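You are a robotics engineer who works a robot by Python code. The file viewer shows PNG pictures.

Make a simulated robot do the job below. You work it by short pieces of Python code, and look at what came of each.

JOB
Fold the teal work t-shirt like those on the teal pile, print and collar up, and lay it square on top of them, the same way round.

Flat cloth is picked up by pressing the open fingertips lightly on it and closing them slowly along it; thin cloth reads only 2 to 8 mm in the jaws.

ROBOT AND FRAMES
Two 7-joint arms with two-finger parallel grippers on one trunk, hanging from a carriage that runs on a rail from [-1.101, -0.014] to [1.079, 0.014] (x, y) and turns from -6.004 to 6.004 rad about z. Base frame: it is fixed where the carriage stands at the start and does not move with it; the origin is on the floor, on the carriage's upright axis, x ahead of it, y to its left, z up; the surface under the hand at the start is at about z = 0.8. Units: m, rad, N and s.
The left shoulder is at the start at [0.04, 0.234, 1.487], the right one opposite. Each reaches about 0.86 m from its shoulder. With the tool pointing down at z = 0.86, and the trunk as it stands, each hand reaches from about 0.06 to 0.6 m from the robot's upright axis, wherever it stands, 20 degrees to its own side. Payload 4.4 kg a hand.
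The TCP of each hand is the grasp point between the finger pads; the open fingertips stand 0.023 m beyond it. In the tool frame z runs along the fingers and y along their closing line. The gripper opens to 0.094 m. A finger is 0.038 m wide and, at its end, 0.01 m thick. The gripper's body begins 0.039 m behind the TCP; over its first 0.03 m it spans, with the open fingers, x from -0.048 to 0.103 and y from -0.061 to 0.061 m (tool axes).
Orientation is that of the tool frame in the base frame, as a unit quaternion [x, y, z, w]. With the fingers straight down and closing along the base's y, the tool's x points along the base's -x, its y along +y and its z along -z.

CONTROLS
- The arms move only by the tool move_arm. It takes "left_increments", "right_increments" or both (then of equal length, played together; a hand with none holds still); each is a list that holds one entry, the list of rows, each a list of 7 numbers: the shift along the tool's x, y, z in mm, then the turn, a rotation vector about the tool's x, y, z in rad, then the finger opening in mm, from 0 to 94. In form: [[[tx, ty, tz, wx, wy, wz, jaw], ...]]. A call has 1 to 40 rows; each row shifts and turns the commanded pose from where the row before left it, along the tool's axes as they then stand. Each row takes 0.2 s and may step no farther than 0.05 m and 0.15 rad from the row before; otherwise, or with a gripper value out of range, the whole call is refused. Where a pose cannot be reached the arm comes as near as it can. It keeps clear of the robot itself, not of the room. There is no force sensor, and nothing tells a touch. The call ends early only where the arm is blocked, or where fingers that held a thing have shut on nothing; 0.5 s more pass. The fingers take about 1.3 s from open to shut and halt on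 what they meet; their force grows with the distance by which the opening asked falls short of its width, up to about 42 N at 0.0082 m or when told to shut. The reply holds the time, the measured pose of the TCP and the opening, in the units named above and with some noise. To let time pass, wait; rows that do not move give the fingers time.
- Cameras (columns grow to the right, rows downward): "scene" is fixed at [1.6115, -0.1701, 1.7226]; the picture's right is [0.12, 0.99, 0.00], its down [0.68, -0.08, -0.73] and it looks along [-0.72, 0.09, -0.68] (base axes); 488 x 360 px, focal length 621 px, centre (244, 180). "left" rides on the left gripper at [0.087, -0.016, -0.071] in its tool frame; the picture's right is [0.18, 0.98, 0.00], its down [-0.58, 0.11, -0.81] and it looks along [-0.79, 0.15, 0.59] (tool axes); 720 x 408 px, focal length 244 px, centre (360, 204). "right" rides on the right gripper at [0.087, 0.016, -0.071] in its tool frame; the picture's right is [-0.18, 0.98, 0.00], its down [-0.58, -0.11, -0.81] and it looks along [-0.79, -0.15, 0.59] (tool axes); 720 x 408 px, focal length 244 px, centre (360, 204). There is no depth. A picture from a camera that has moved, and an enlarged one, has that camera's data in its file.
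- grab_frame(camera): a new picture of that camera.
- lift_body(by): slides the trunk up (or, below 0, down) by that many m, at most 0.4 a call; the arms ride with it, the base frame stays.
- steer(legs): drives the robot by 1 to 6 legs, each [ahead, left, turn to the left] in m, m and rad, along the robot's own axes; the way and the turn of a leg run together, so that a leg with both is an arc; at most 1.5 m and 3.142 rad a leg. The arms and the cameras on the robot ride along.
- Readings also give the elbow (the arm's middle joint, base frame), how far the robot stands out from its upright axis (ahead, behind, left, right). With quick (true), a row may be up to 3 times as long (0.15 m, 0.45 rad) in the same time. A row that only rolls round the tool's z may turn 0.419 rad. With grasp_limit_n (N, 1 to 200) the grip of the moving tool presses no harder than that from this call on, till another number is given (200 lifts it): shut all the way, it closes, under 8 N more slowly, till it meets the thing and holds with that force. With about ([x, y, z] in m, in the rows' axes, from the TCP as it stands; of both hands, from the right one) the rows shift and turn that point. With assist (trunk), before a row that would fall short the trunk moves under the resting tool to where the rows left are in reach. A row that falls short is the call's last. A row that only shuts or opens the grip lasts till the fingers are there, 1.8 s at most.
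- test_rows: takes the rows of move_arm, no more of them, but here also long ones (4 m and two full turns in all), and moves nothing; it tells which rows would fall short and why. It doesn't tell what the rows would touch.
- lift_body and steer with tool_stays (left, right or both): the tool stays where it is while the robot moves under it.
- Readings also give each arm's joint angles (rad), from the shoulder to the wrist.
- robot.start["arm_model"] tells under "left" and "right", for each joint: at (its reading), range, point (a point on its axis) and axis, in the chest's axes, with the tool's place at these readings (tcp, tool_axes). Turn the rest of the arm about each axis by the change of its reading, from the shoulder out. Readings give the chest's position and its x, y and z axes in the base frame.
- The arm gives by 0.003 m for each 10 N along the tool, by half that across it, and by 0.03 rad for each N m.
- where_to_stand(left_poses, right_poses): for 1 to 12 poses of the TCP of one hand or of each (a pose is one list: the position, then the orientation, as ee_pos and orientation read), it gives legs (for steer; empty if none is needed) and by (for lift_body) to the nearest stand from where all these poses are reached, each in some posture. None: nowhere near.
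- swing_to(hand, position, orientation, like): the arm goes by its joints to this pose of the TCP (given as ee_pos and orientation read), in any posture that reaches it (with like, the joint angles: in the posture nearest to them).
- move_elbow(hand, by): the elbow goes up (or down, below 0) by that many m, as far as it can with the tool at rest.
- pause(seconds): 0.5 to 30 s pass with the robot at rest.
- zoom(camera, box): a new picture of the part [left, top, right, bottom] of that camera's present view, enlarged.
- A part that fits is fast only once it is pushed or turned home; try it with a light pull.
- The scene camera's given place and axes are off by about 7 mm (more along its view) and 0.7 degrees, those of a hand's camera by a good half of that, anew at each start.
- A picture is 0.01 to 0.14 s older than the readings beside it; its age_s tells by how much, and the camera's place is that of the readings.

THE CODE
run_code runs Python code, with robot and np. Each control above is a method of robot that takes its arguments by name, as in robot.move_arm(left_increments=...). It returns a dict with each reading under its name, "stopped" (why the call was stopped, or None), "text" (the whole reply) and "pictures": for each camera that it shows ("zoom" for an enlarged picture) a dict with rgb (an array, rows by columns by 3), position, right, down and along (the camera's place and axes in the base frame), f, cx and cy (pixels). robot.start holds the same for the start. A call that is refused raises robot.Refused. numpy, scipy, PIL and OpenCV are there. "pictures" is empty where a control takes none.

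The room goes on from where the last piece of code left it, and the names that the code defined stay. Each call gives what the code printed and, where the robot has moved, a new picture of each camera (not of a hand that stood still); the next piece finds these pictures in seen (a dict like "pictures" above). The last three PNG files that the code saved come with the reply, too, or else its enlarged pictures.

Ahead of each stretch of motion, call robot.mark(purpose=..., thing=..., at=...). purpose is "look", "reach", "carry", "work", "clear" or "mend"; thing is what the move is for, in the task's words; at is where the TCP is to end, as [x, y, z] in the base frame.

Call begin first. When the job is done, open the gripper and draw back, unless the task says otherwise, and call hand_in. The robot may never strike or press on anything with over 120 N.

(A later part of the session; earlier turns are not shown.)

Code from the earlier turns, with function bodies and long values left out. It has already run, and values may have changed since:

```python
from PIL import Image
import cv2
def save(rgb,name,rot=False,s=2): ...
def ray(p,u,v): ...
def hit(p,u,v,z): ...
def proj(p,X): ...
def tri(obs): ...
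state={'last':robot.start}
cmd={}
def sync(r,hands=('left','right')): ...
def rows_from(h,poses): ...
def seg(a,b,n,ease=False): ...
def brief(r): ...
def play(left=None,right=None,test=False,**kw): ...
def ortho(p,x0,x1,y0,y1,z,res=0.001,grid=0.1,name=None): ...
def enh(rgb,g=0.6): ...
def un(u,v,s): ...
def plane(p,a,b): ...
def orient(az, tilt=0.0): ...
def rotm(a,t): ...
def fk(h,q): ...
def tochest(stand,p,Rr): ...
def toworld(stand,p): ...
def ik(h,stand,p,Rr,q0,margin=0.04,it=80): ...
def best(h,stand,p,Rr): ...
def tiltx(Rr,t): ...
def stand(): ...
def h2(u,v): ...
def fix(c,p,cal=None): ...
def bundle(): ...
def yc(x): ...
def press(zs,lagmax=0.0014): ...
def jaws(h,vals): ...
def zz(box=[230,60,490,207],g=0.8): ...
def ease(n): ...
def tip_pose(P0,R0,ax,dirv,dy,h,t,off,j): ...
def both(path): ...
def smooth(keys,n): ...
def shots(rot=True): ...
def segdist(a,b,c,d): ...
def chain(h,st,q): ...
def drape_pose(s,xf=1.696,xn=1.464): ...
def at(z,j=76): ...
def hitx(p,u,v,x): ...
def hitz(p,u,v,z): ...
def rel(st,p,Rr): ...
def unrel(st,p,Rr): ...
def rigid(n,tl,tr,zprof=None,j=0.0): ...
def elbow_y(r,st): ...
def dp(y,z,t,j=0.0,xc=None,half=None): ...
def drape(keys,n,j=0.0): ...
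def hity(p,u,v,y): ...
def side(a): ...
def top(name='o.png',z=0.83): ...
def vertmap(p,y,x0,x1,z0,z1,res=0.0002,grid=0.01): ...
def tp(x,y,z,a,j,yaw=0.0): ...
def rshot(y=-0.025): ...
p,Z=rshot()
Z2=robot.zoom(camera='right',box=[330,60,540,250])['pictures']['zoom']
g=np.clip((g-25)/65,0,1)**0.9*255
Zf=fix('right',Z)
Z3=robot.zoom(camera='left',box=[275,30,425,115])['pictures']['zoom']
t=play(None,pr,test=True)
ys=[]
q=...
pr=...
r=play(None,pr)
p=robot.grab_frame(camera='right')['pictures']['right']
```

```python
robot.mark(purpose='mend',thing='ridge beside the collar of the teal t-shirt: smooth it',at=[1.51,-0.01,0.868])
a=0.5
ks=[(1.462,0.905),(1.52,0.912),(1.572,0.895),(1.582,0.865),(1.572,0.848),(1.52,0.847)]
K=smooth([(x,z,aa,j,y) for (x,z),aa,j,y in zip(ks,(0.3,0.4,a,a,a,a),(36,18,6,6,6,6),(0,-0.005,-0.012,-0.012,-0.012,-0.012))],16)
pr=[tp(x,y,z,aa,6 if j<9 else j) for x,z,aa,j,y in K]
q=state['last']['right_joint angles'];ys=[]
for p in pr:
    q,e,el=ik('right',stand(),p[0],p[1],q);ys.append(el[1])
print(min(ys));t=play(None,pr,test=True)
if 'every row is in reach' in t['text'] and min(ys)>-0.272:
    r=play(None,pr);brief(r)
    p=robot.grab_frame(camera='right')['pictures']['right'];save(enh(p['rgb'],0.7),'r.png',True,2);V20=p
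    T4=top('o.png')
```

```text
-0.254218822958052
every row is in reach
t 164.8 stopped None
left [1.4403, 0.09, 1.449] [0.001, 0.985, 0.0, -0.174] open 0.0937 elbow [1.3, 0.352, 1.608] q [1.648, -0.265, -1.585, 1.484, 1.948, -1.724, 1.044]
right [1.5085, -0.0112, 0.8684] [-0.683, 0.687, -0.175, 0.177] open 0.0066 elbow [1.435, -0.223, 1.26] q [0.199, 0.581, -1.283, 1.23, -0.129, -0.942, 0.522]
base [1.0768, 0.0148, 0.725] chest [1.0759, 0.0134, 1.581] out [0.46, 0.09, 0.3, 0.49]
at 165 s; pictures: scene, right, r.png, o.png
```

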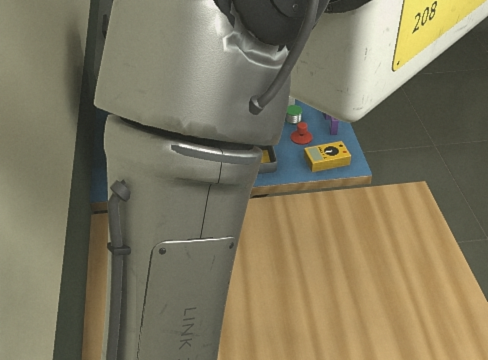

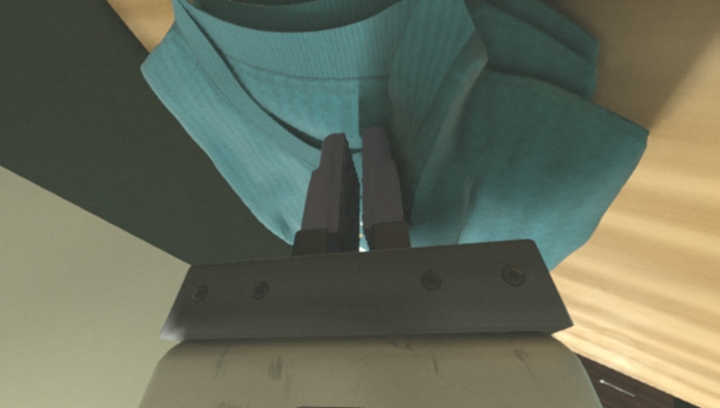

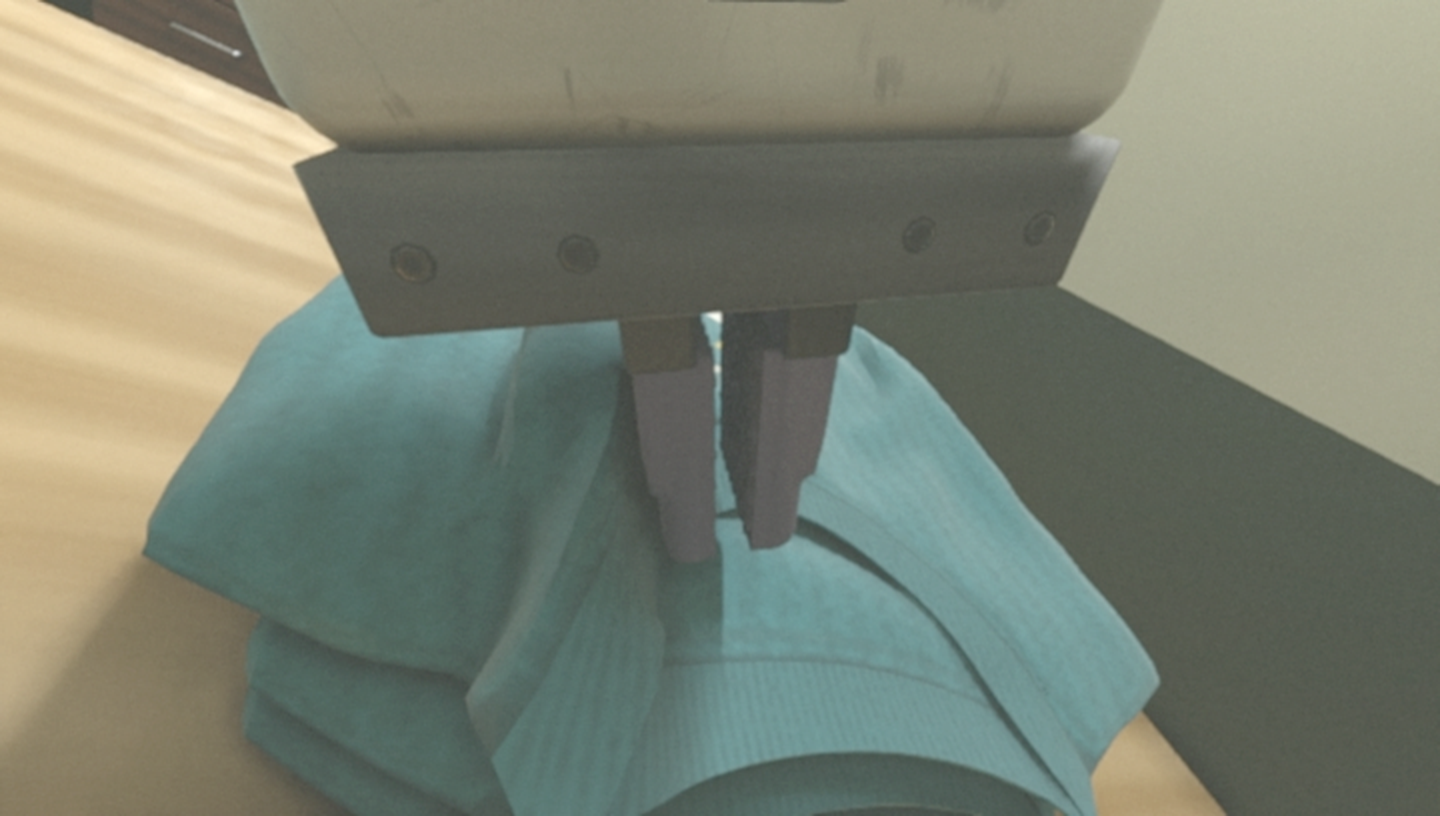

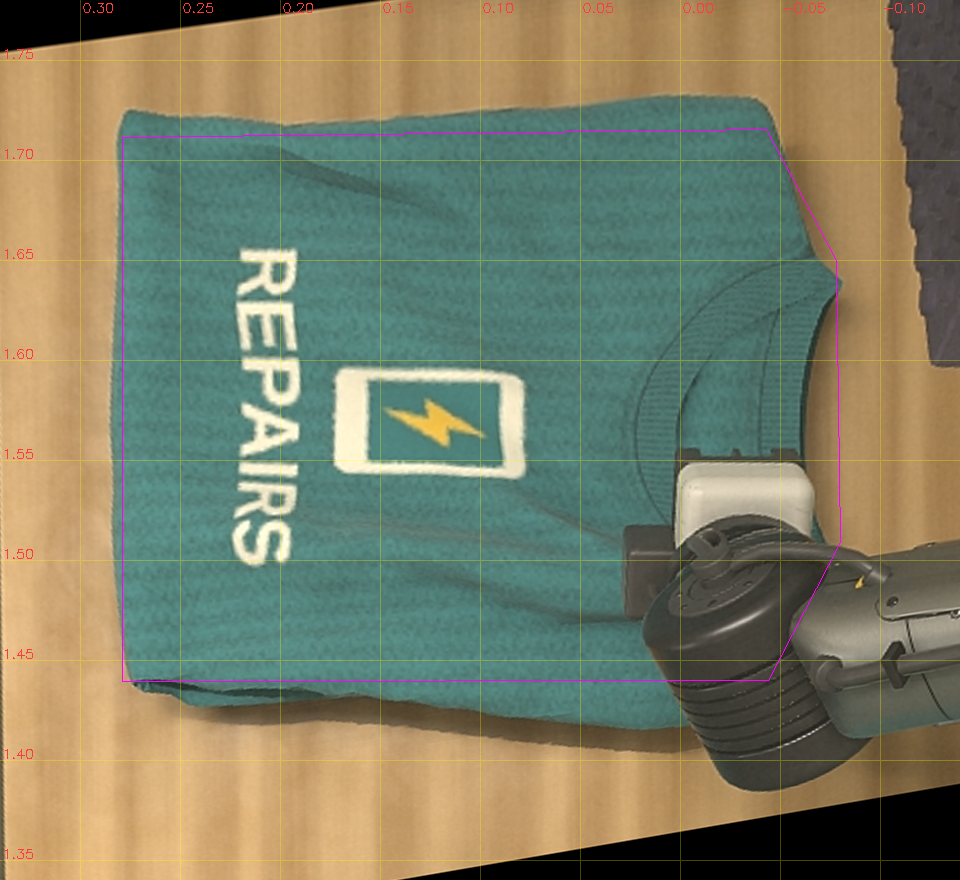

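```python
a=tuple(cmd['right'])
k1=(a[0]+np.array([0.003,0,0.045]),a[1],6)
k2=(np.array([1.47,-0.012,0.955]),side(0.45),40)
k3=(np.array([1.37,-0.012,0.99]),side(0.4),94)
path=seg(a,k1,3,True)+seg(k1,k2,3)+seg(k2,k3,4,True)
q=np.array(state['last']['right_joint angles'])
for p in path:
    q,e,el=ik('right',stand(),p[0],p[1],q);print(p[0].round(3),round(e,4),el.round(3))
play(None,path,test=True)
```

```text
[ 1.51  -0.012  0.88 ] 0.0 [ 1.442 -0.23   1.266]
[ 1.511 -0.012  0.899] 0.0 [ 1.45  -0.241  1.274]
[ 1.512 -0.012  0.912] 0.0 [ 1.455 -0.248  1.28 ]
[ 1.498 -0.012  0.926] 0.0 [ 1.457 -0.257  1.284]
[ 1.484 -0.012  0.941] 0.0 [ 1.458 -0.265  1.288]
[ 1.47  -0.012  0.955] 0.0 [ 1.458 -0.271  1.291]
[ 1.45  -0.012  0.962] 0.0 [ 1.453 -0.275  1.289]
[ 1.42  -0.012  0.972] 0.0 [ 1.445 -0.278  1.286]
[ 1.39  -0.012  0.983] 0.0 [ 1.435 -0.281  1.281]
[ 1.37  -0.012  0.99 ] 0.0 [ 1.428 -0.282  1.278]
every row is in reach
at 165 s; pictures: scene
```

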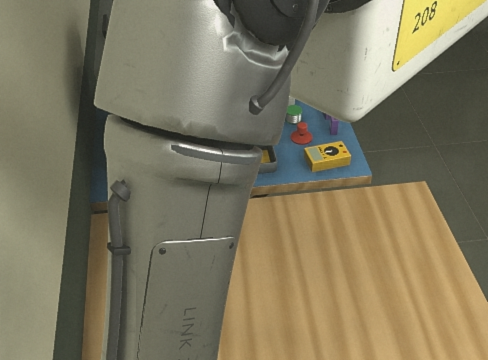

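```python
k1=(a[0]+np.array([0.003,0,0.04]),a[1],6)
k2=(np.array([1.465,0.0,0.94]),side(0.47),40)
k3=(np.array([1.35,0.025,0.96]),side(0.45),94)
path=seg(a,k1,3,True)+seg(k1,k2,3)+seg(k2,k3,4,True)
q=np.array(state['last']['right_joint angles'])
els=[]
for p in path:
    q,e,el=ik('right',stand(),p[0],p[1],q);print(p[0].round(3),round(e,4),el.round(3));els.append(el[1])
if min(els)>-0.27:
    robot.mark(purpose='clear',thing='teal work t-shirt',at=k3[0].tolist())
    r=play(None,path);brief(r)
    Z=top('o.png');p,Zr=rshot()
```

```text
[ 1.51  -0.012  0.879] 0.0002 [ 1.442 -0.23   1.265]
[ 1.511 -0.012  0.896] 0.0 [ 1.449 -0.239  1.272]
[ 1.512 -0.012  0.907] 0.0002 [ 1.453 -0.246  1.277]
[ 1.496 -0.008  0.918] 0.0 [ 1.452 -0.25   1.278]
[ 1.481 -0.004  0.929] 0.0 [ 1.451 -0.254  1.279]
[1.465 0.    0.94 ] 0.0 [ 1.449 -0.257  1.279]
[1.442 0.005 0.944] 0.0 [ 1.441 -0.255  1.273]
[1.408 0.012 0.95 ] 0.0 [ 1.427 -0.252  1.265]
[1.373 0.02  0.956] 0.0 [ 1.412 -0.247  1.255]
[1.35  0.025 0.96 ] 0.0 [ 1.401 -0.243  1.249]
t 167.6 stopped None
left [1.4404, 0.09, 1.4491] [0.001, 0.985, 0.0, -0.174] open 0.0937 elbow [1.3, 0.352, 1.608] q [1.648, -0.267, -1.585, 1.484, 1.948, -1.724, 1.044]
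right [1.3501, 0.0266, 0.9613] [-0.687, 0.691, -0.158, 0.16] open 0.0941 elbow [1.403, -0.241, 1.249] q [0.091, 0.559, -1.353, 1.737, -0.19, -1.436, 0.562]
base [1.0768, 0.0148, 0.725] chest [1.0759, 0.0135, 1.5809] out [0.46, 0.09, 0.3, 0.48]
at 168 s; pictures: scene, right, o.png, zr.png
```

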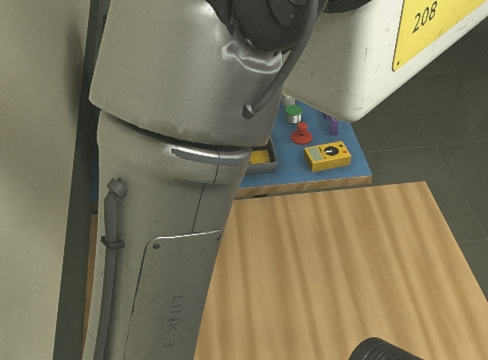

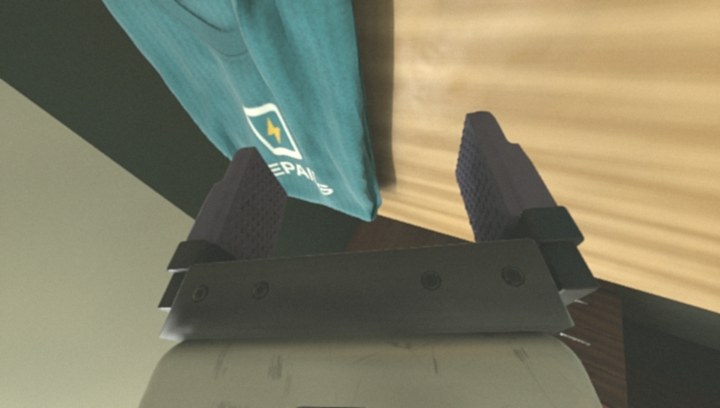

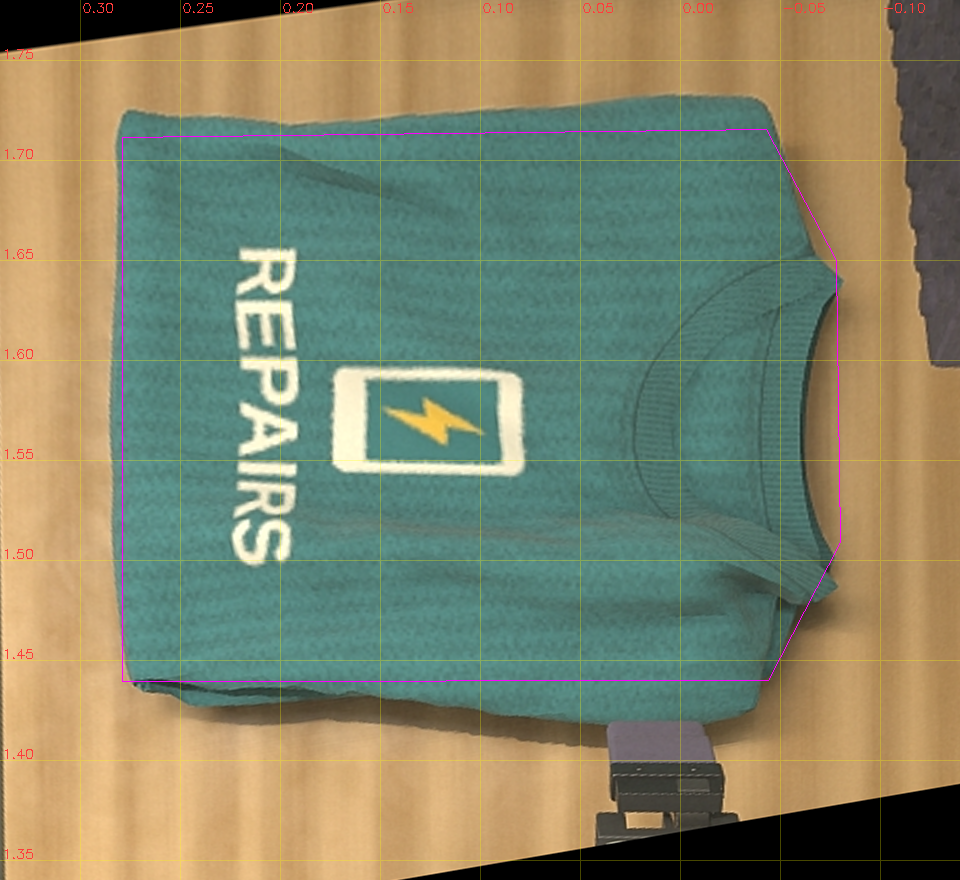

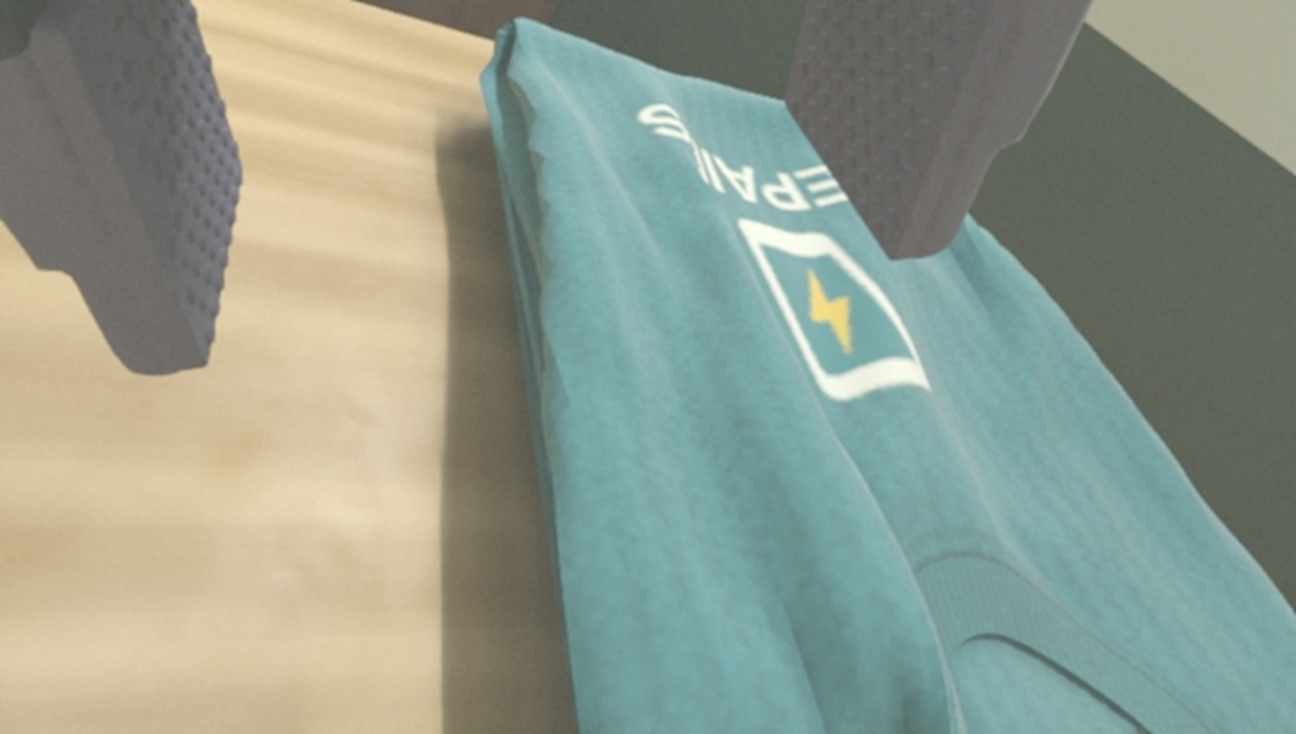

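```python
pl=robot.grab_frame(camera='left')['pictures']['left']
pr=robot.grab_frame(camera='right')['pictures']['right']
L=fix('left',pl);Rr_=fix('right',pr)
def proj(c,P):
    d=np.array(P)-np.array(c['position']);return np.array([c['cx']+c['f']*d@np.array(c['right'])/(d@np.array(c['along'])),c['cy']+c['f']*d@np.array(c['down'])/(d@np.array(c['along']))])
print(proj(L,[1.49,-0.04,0.84]),proj(Rr_,[1.49,-0.04,0.85]),proj(Rr_,[1.49,-0.07,0.85]), L['position'],Rr_['position'])
u,v=proj(L,[1.50,-0.02,0.84])
Z1=robot.zoom(camera='left',box=[int(u-45),int(v-35),int(u+45),int(v+35)])['pictures']['zoom']
Image.fromarray(enh(Z1['rgb'],0.8)).resize((Z1['rgb'].shape[1]*2,Z1['rgb'].shape[0]*2),Image.LANCZOS).save('z1.png')
Z2=robot.zoom(camera='right',box=[120,0,400,160])['pictures']['zoom']
Image.fromarray(enh(Z2['rgb'],0.8)).resize((Z2['rgb'].shape[1]*2,Z2['rgb'].shape[0]*2),Image.LANCZOS).save('z2.png')
print(Z1['rgb'].shape,Z2['rgb'].shape)
```

```text
[293.9538  81.1214] [233.6599 -38.138 ] [ 203.0483 -108.0228] [1.3809 0.0738 1.5471] [ 1.3046 -0.0585  1.0175]
(408, 720, 3) (408, 720, 3)
at 168 s; pictures: z1.png, z2.png
```

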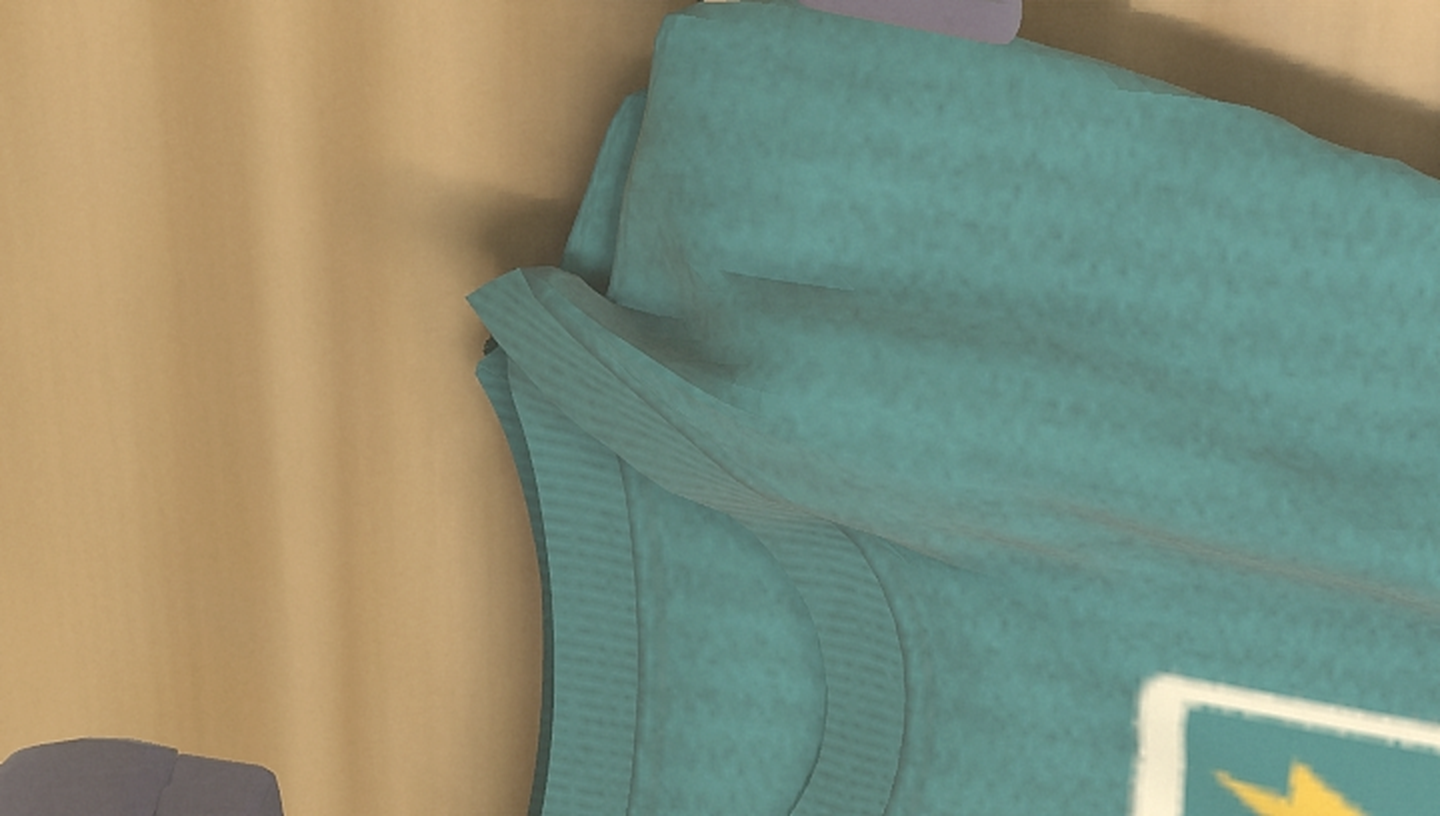

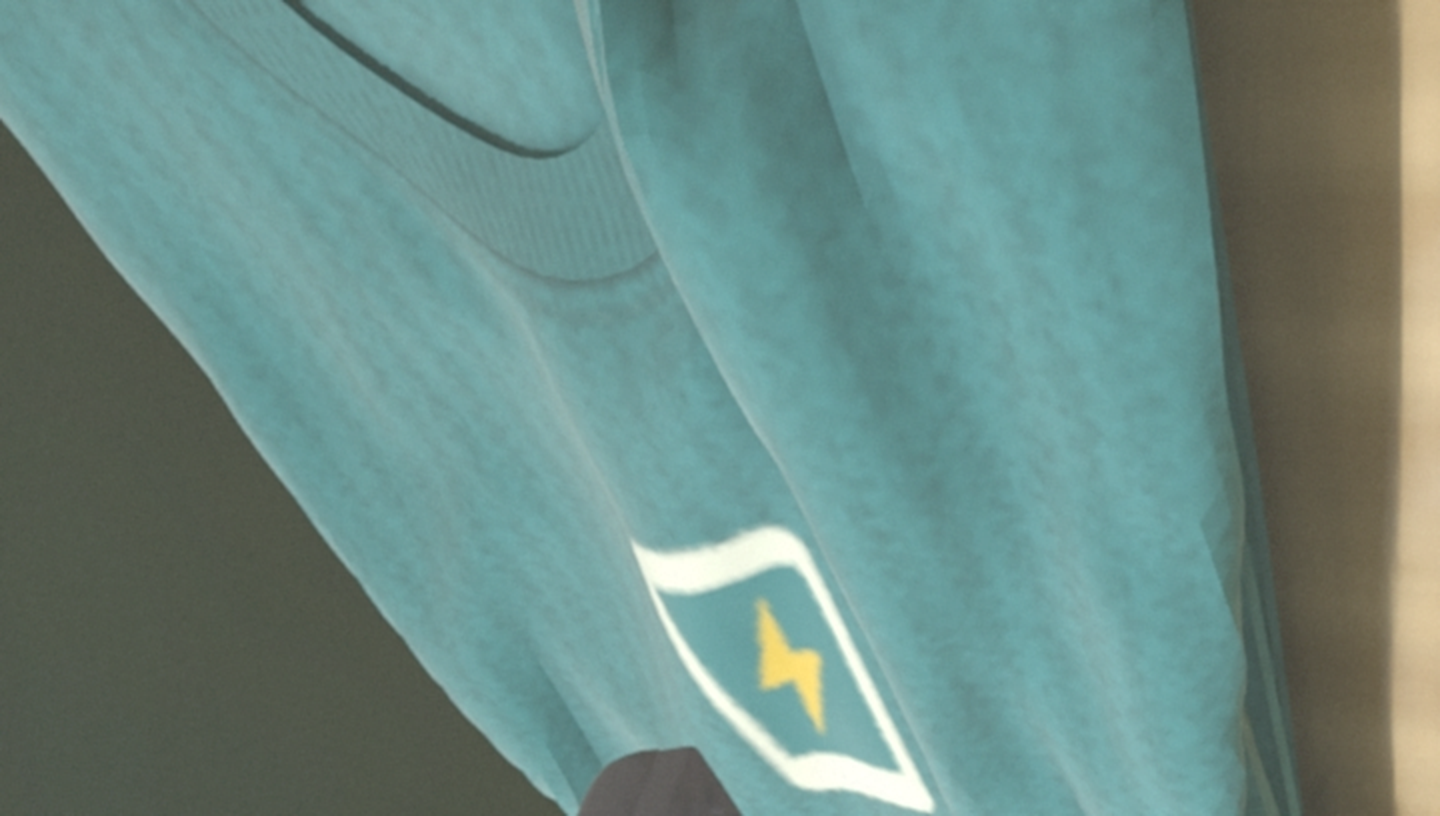

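```python
A=fix('left',Z1);B=fix('right',Z2)
def ray(c,u,v):
    d=np.array(c['along'])+np.array(c['right'])*(u-c['cx'])/c['f']+np.array(c['down'])*(v-c['cy'])/c['f'];return np.array(c['position']),d/np.linalg.norm(d)
for (u,v) in [(592,0),(605,100),(630,190),(662,255),(740,400),(800,510)]:
    o,d=ray(B,u/2,v/2)
    print((u,v),[ (o+d*(x-o[0])/d[0]).round(3).tolist() for x in (1.49,1.50,1.51,1.52)])
for (u,v) in [(468,297),(522,269),(555,268),(640,345),(760,420),(850,520),(1000,530),(610,303),(668,17),(630,96)]:
    o,d=ray(A,u/2,v/2)
    print((u,v),[ (o+d*(z-o[2])/d[2]).round(3).tolist() for z in (0.83,0.85,0.87)])
def tr(a,b):
    o1,d1=ray(A,a[0]/2,a[1]/2);o2,d2=ray(B,b[0]/2,b[1]/2)
    t=np.linalg.lstsq(np.c_[d1,-d2],o2-o1,rcond=None)[0];p1=o1+t[0]*d1;p2=o2+t[1]*d2;return ((p1+p2)/2).round(3),np.linalg.norm(p1-p2).round(4)
print('phone corner',tr((1148,680),(785,530)))
print('bolt tip',tr((1212,770),(762,598)))
print('collar bottom',tr((828,695),(540,157)),tr((905,680),(575,283)))
```

```text
(592, 0) [[1.49, -0.023, 0.864], [1.5, -0.021, 0.855], [1.51, -0.019, 0.847], [1.52, -0.017, 0.839]]
(605, 100) [[1.49, -0.013, 0.869], [1.5, -0.011, 0.861], [1.51, -0.009, 0.853], [1.52, -0.006, 0.845]]
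(630, 190) [[1.49, -0.003, 0.873], [1.5, -0.0, 0.865], [1.51, 0.003, 0.857], [1.52, 0.006, 0.849]]
(662, 255) [[1.49, 0.006, 0.873], [1.5, 0.009, 0.865], [1.51, 0.013, 0.857], [1.52, 0.016, 0.85]]
(740, 400) [[1.49, 0.029, 0.872], [1.5, 0.033, 0.864], [1.51, 0.038, 0.856], [1.52, 0.043, 0.849]]
(800, 510) [[1.49, 0.05, 0.871], [1.5, 0.055, 0.863], [1.51, 0.061, 0.855], [1.52, 0.067, 0.848]]
(468, 297) [[1.487, -0.078, 0.83], [1.484, -0.074, 0.85], [1.481, -0.07, 0.87]]
(522, 269) [[1.479, -0.067, 0.83], [1.476, -0.063, 0.85], [1.474, -0.059, 0.87]]
(555, 268) [[1.478, -0.06, 0.83], [1.475, -0.056, 0.85], [1.472, -0.052, 0.87]]
(640, 345) [[1.49, -0.041, 0.83], [1.487, -0.038, 0.85], [1.484, -0.035, 0.87]]
(760, 420) [[1.501, -0.014, 0.83], [1.498, -0.012, 0.85], [1.495, -0.009, 0.87]]
(850, 520) [[1.519, 0.007, 0.83], [1.516, 0.009, 0.85], [1.512, 0.011, 0.87]]
(1000, 530) [[1.516, 0.042, 0.83], [1.512, 0.042, 0.85], [1.509, 0.043, 0.87]]
(610, 303) [[1.483, -0.048, 0.83], [1.48, -0.044, 0.85], [1.477, -0.041, 0.87]]
(668, 17) [[1.426, -0.037, 0.83], [1.425, -0.033, 0.85], [1.424, -0.03, 0.87]]
(630, 96) [[1.442, -0.044, 0.83], [1.44, -0.041, 0.85], [1.439, -0.038, 0.87]]
phone corner (array([1.542, 0.08 , 0.837]), np.float64(0.0014))
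bolt tip (array([1.559, 0.098, 0.84 ]), np.float64(0.0024))
collar bottom (array([1.558, 0.005, 0.836]), np.float64(0.0003)) (array([1.549, 0.023, 0.848]), np.float64(0.0021))
at 168 s; pictures: none, as the robot has not moved
```

```python
u,v=proj(L,[1.56,-0.06,0.82])
Z3=robot.zoom(camera='left',box=[int(u-70),int(v-60),int(u+70),int(v+60)])['pictures']['zoom']
C=fix('left',Z3)
im=ortho(C,1.38,1.76,-0.2,0.08,0.78,0.0004,0.05)
Image.fromarray(im).save('o.png')
Image.fromarray(enh(Z3['rgb'],0.8)).resize((1440,816),Image.LANCZOS).save('z1.png')
```

```text
at 168 s; pictures: o.png, z1.png
```

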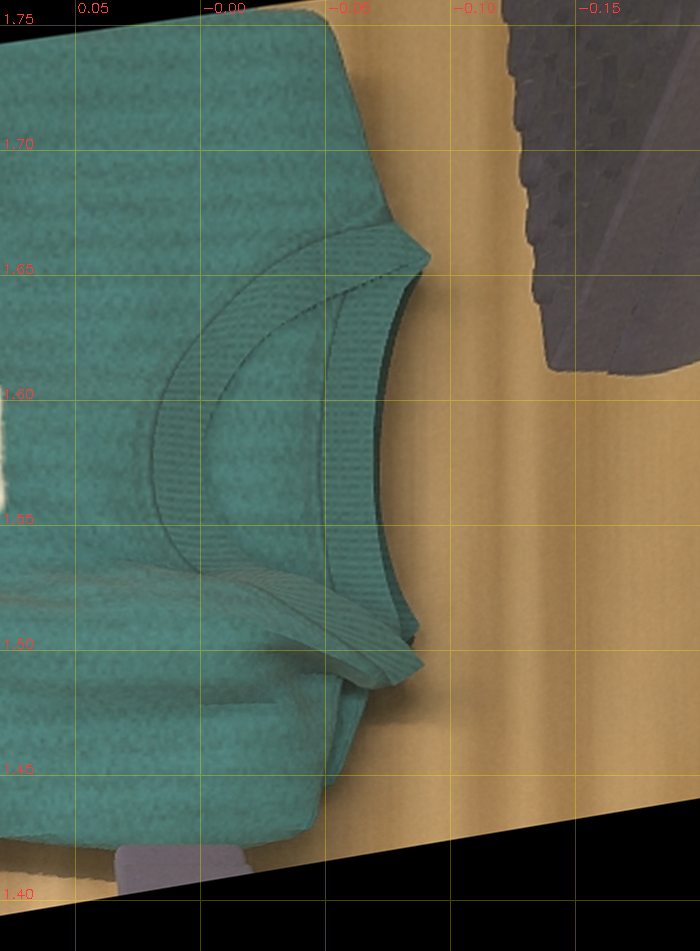

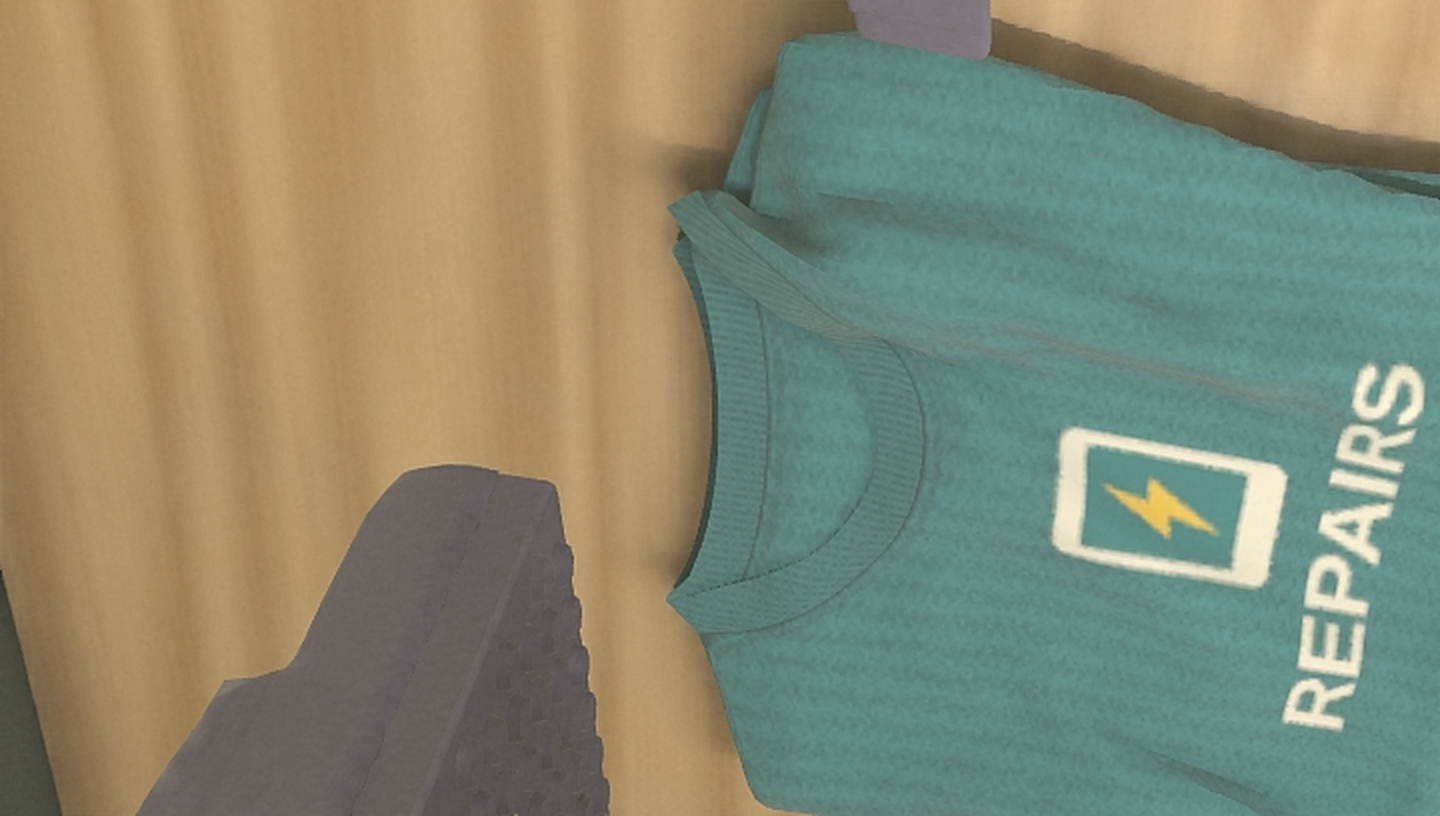

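```python
a=tuple(cmd['right'])
for yaw in (-0.3,-0.45):
  for tilt in (0.5,0.65):
    H=tp(1.478,-0.04,0.895,tilt,6,yaw);Pz=tp(1.484,-0.045,0.832,tilt,6,yaw)
    path=seg(a,H,7,True)+seg(H,Pz,4,True)
    q=np.array(state['last']['right_joint angles']);els=[]
    for p in path:
        q,e,el=ik('right',stand(),p[0],p[1],q);els.append((el[1],e))
    els=np.array(els);print(yaw,tilt,els[:,0].round(3),els[:,1].max().round(4),q.round(2))
    cam=Pz[0]+Pz[1].apply([0.087,0.016,-0.071]);print('  cam',cam.round(3))
```

```text
-0.3 0.5 [-0.244 -0.249 -0.253 -0.257 -0.259 -0.26  -0.261 -0.255 -0.245 -0.234
 -0.226] 0.0 [ 0.12  0.53 -1.22  1.2  -0.11 -1.05  0.74]
  cam [ 1.402 -0.111  0.907]
-0.3 0.65 [-0.243 -0.246 -0.249 -0.25  -0.25  -0.25  -0.249 -0.243 -0.232 -0.22
 -0.211] 0.0 [ 0.11  0.48 -1.25  1.13 -0.26 -1.15  0.84]
  cam [ 1.392 -0.108  0.897]
-0.45 0.5 [-0.244 -0.248 -0.251 -0.254 -0.255 -0.255 -0.255 -0.249 -0.239 -0.228
 -0.219] 0.0 [ 0.11  0.51 -1.17  1.18 -0.07 -1.1   0.8 ]
  cam [ 1.393 -0.098  0.907]
-0.45 0.65 [-0.243 -0.245 -0.246 -0.246 -0.245 -0.243 -0.241 -0.234 -0.224 -0.211
 -0.202] 0.0 [ 0.11  0.44 -1.19  1.1  -0.2  -1.2   0.88]
  cam [ 1.383 -0.093  0.897]
at 168 s; pictures: none, as the robot has not moved
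```

```python
H=tp(1.478,-0.04,0.897,0.5,6,-0.45)
path=seg(a,H,7,True)
path=[(p[0],p[1],max(6,94-88*(i+1)/5)) for i,p in enumerate(path)]
robot.mark(purpose='mend',thing='raised neck point of the teal work t-shirt',at=H[0].tolist())
r=play(None,path);brief(r)
p,Zr=rshot()
Z=top('o.png')
```

```text
t 169.5 stopped None
left [1.4403, 0.0901, 1.4491] [0.001, 0.985, 0.0, -0.174] open 0.0937 elbow [1.3, 0.352, 1.608] q [1.648, -0.265, -1.583, 1.484, 1.948, -1.724, 1.044]
right [1.4677, -0.0343, 0.9178] [-0.515, 0.821, -0.208, 0.132] open 0.0069 elbow [1.422, -0.257, 1.263] q [0.087, 0.628, -1.147, 1.504, -0.033, -1.304, 0.77]
base [1.0768, 0.0148, 0.725] chest [1.0759, 0.0135, 1.5805] out [0.46, 0.09, 0.3, 0.51]
at 169 s; pictures: scene, right, zr.png, o.png
```

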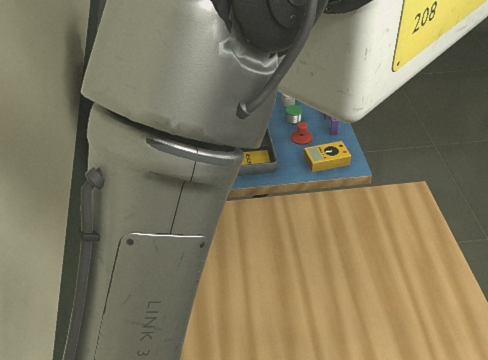

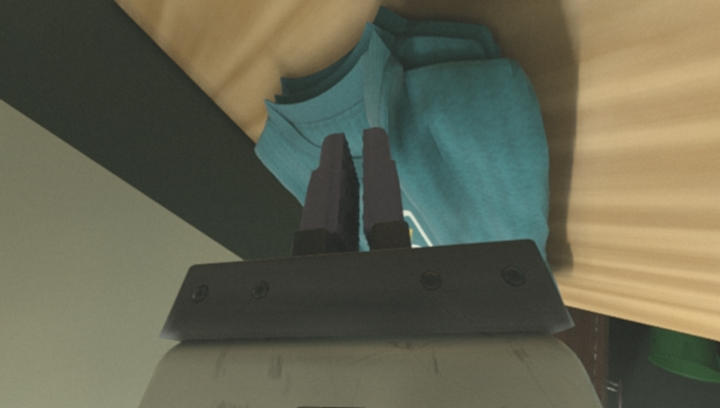

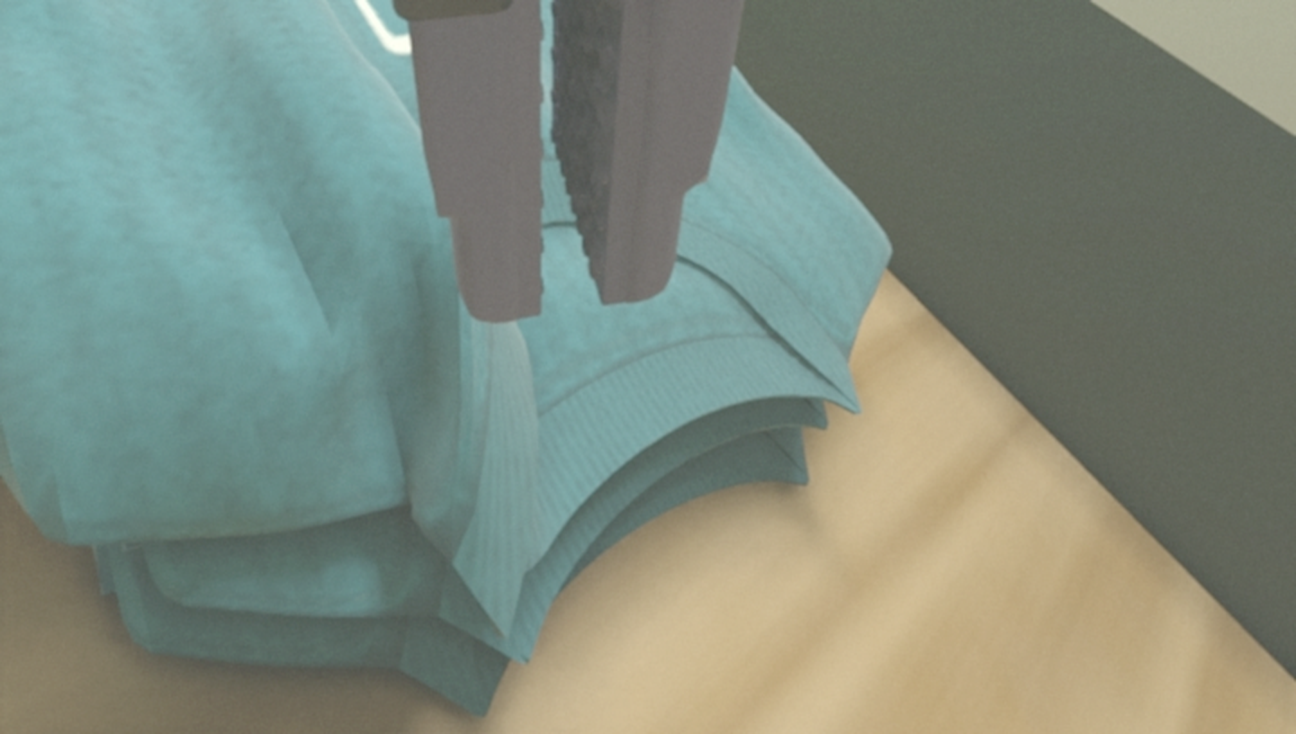

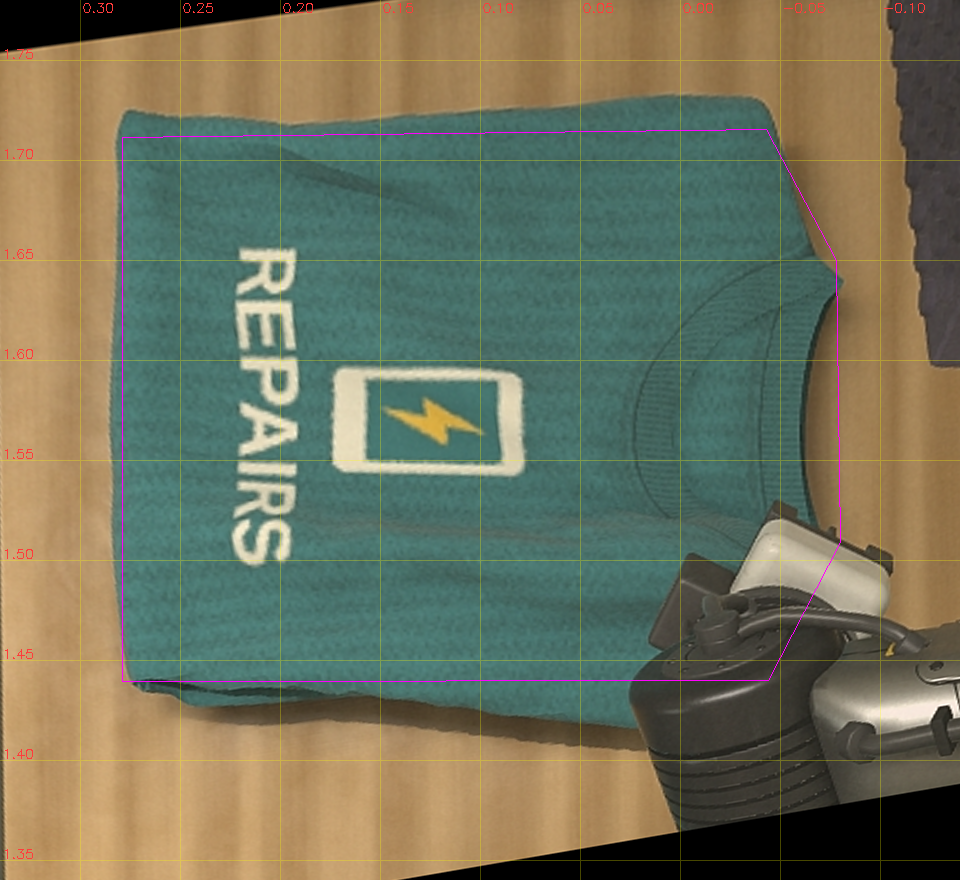

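```python
B=fix('right',Zr)
def rr(u,v): return (720-u/1.8,408-v/1.8)
def tr2(a,b):
    X,e=tri([(A,a[0]/2,a[1]/2),(B,*rr(*b))]);return X.round(3),e
print('near neck tip',tr2((468,297),(505,640)))
print('band seam on shoulder',tr2((522,269),(455,565)))
print('valley',tr2((610,303),(410,505)))
print('corner',tr2((668,17),(65,540)))
print('pile neck',tr2((478,370),(527,660)))
X,e=tri([(C,668/2,600/2),(B,*rr(858,410))]);print('far neck',X.round(3),e)
Z4=robot.zoom(camera='right',box=[320,0,540,125])['pictures']['zoom']
Image.fromarray(enh(Z4['rgb'],0.6)).rotate(180).resize((1440,816),Image.LANCZOS).save('z2.png')
```

```text
near neck tip (array([ 1.486, -0.078,  0.827]), [array([ 2.9, -1.4]), array([-3.8, -2.2])])
band seam on shoulder (array([ 1.477, -0.065,  0.837]), [array([ 2.3, -1.5]), array([-3.3, -1.5])])
valley (array([ 1.483, -0.048,  0.823]), [array([ 1.8, -1.5]), array([-2.6, -0.9])])
corner (array([ 1.424, -0.035,  0.834]), [array([ 1.7, -4.7]), array([-8. ,  0.9])])
pile neck (array([ 1.505, -0.081,  0.803]), [array([ 2.7, -1.2]), array([-3.1, -2. ])])
far neck [ 1.641 -0.081  0.823] [array([ 1.7, -0.3]), array([-2.3, -1.4])]
at 169 s; pictures: z2.png
```

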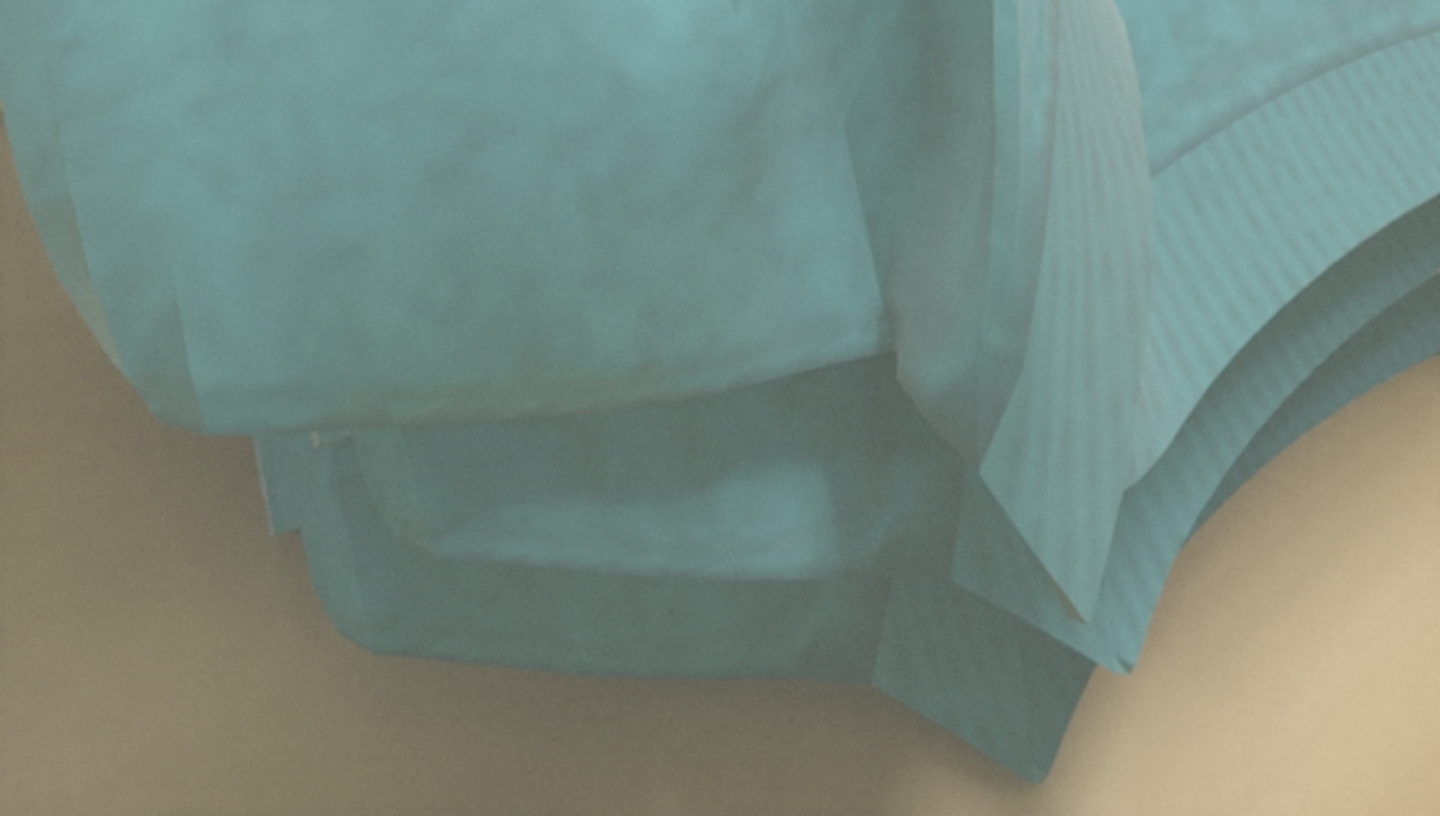

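```python
B4=fix('right',Z4)
def r4(u,v): return (720-u/2,408-v/2)
# collar seam in both views
cb=np.array([(980,470),(1010,410),(1035,320),(1043,220),(1050,100),(1055,0)],float)
cbd=np.vstack([np.linspace(cb[i],cb[i+1],20) for i in range(len(cb)-1)])
for pa in [(522,269),(545,310),(600,358),(660,412),(720,465),(780,500)]:
    best=min(((np.abs(np.array(tri([(A,pa[0]/2,pa[1]/2),(B4,*r4(*b))])[1][0])-[2.3,-1.4]).sum(),tuple(b)) for b in cbd))
    X,e=tri([(A,pa[0]/2,pa[1]/2),(B4,*r4(*best[1]))]);print(pa,np.round(best[1]),X.round(3),e)
    o,d=ray(A,pa[0]/2,pa[1]/2)
    print('   ',[(z,np.round(1440-2*proj(B4,o+d*(z-o[2])/d[2])[0]),np.round(816-2*proj(B4,o+d*(z-o[2])/d[2])[1])) for z in (0.83,0.84,0.85,0.86,0.87)])
```

```text
(522, 269) [1002.  426.] [ 1.477 -0.063  0.843] [array([ 2.2, -1.4]), array([-5.9, -2.6])]
    [(0.83, np.float64(990.0), np.float64(531.0)), (0.84, np.float64(1016.0), np.float64(462.0)), (0.85, np.float64(1044.0), np.float64(388.0)), (0.86, np.float64(1073.0), np.float64(309.0)), (0.87, np.float64(1104.0), np.float64(224.0))]
(545, 310) [1010.  410.] [ 1.485 -0.06   0.833] [array([ 2.4, -1.6]), array([-6.1, -2.6])]
    [(0.83, np.float64(1026.0), np.float64(442.0)), (0.84, np.float64(1051.0), np.float64(375.0)), (0.85, np.float64(1078.0), np.float64(304.0)), (0.86, np.float64(1106.0), np.float64(227.0)), (0.87, np.float64(1137.0), np.float64(146.0))]
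(600, 358) [1046.  169.] [ 1.491 -0.046  0.847] [array([ 2.3, -1.6]), array([-5.6, -2.2])]
    [(0.83, np.float64(1027.0), np.float64(295.0)), (0.84, np.float64(1050.0), np.float64(230.0)), (0.85, np.float64(1074.0), np.float64(162.0)), (0.86, np.float64(1100.0), np.float64(89.0)), (0.87, np.float64(1128.0), np.float64(12.0))]
(660, 412) [1054.   11.] [ 1.499 -0.032  0.851] [array([ 2.3, -1.7]), array([-5.4, -1.9])]
    [(0.83, np.float64(1029.0), np.float64(153.0)), (0.84, np.float64(1050.0), np.float64(92.0)), (0.85, np.float64(1073.0), np.float64(27.0)), (0.86, np.float64(1097.0), np.float64(-42.0)), (0.87, np.float64(1122.0), np.float64(-115.0))]
(720, 465) [1055.    0.] [ 1.512 -0.023  0.836] [array([-1.3,  1. ]), array([3.3, 1.1])]
    [(0.83, np.float64(1030.0), np.float64(30.0)), (0.84, np.float64(1050.0), np.float64(-28.0)), (0.85, np.float64(1071.0), np.float64(-90.0)), (0.86, np.float64(1093.0), np.float64(-155.0)), (0.87, np.float64(1116.0), np.float64(-224.0))]
(780, 500) [1055.    0.] [ 1.522 -0.013  0.822] [array([-7.4,  5.2]), array([15.6,  5.8])]
    [(0.83, np.float64(1008.0), np.float64(-71.0)), (0.84, np.float64(1027.0), np.float64(-128.0)), (0.85, np.float64(1046.0), np.float64(-187.0)), (0.86, np.float64(1066.0), np.float64(-250.0)), (0.87, np.float64(1088.0), np.float64(-316.0))]
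at 169 s; pictures: none, as the robot has not moved
```

```python
a=tuple(cmd['right'])
K1=tp(1.491,-0.036,0.86,0.5,6,-0.45);K2=tp(1.502,-0.037,0.832,0.5,6,-0.45)
down=seg(a,K1,2)+seg(K1,K2,3,True)+[K2]
U1=tp(1.502,-0.037,0.88,0.5,6,-0.45);U2=tp(1.46,-0.02,0.92,0.5,35,-0.45);U3=tp(1.33,0.0,0.97,0.45,94,-0.45)
up=seg(K2,U1,3,True)+seg(U1,U2,2)+seg(U2,U3,5,True)
q=np.array(state['last']['right_joint angles']);els=[]
for p_ in down+up:
    q,e,el=ik('right',stand(),p_[0],p_[1],q);els.append((el[1],e))
els=np.array(els);print(els[:,0].round(3),els[:,1].max())
if els[:,0].min()>-0.272:
    robot.mark(purpose='mend',thing='raised neck point of the teal work t-shirt',at=K2[0].tolist())
    r=play(None,down)
    if not r['stopped']:
        robot.mark(purpose='clear',thing='teal work t-shirt',at=U3[0].tolist())
        r=play(None,up)
    brief(r);p,Zr=rshot();Z=top('o.png')
```

```text
[-0.244 -0.231 -0.226 -0.217 -0.21  -0.21  -0.221 -0.234 -0.242 -0.249
 -0.253 -0.254 -0.256 -0.256 -0.255 -0.254] 1.7795402406372027e-05
t 173.9 stopped None
left [1.4404, 0.09, 1.4491] [0.001, 0.985, 0.0, -0.174] open 0.0937 elbow [1.3, 0.352, 1.608] q [1.648, -0.265, -1.583, 1.484, 1.948, -1.724, 1.044]
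right [1.3206, 0.0062, 0.9917] [-0.515, 0.827, -0.188, 0.12] open 0.0941 elbow [1.369, -0.253, 1.24] q [-0.021, 0.517, -1.225, 1.84, -0.148, -1.682, 0.859]
base [1.0768, 0.0148, 0.725] chest [1.076, 0.0135, 1.5807] out [0.46, 0.09, 0.3, 0.47]
at 174 s; pictures: scene, right, zr.png, o.png
```

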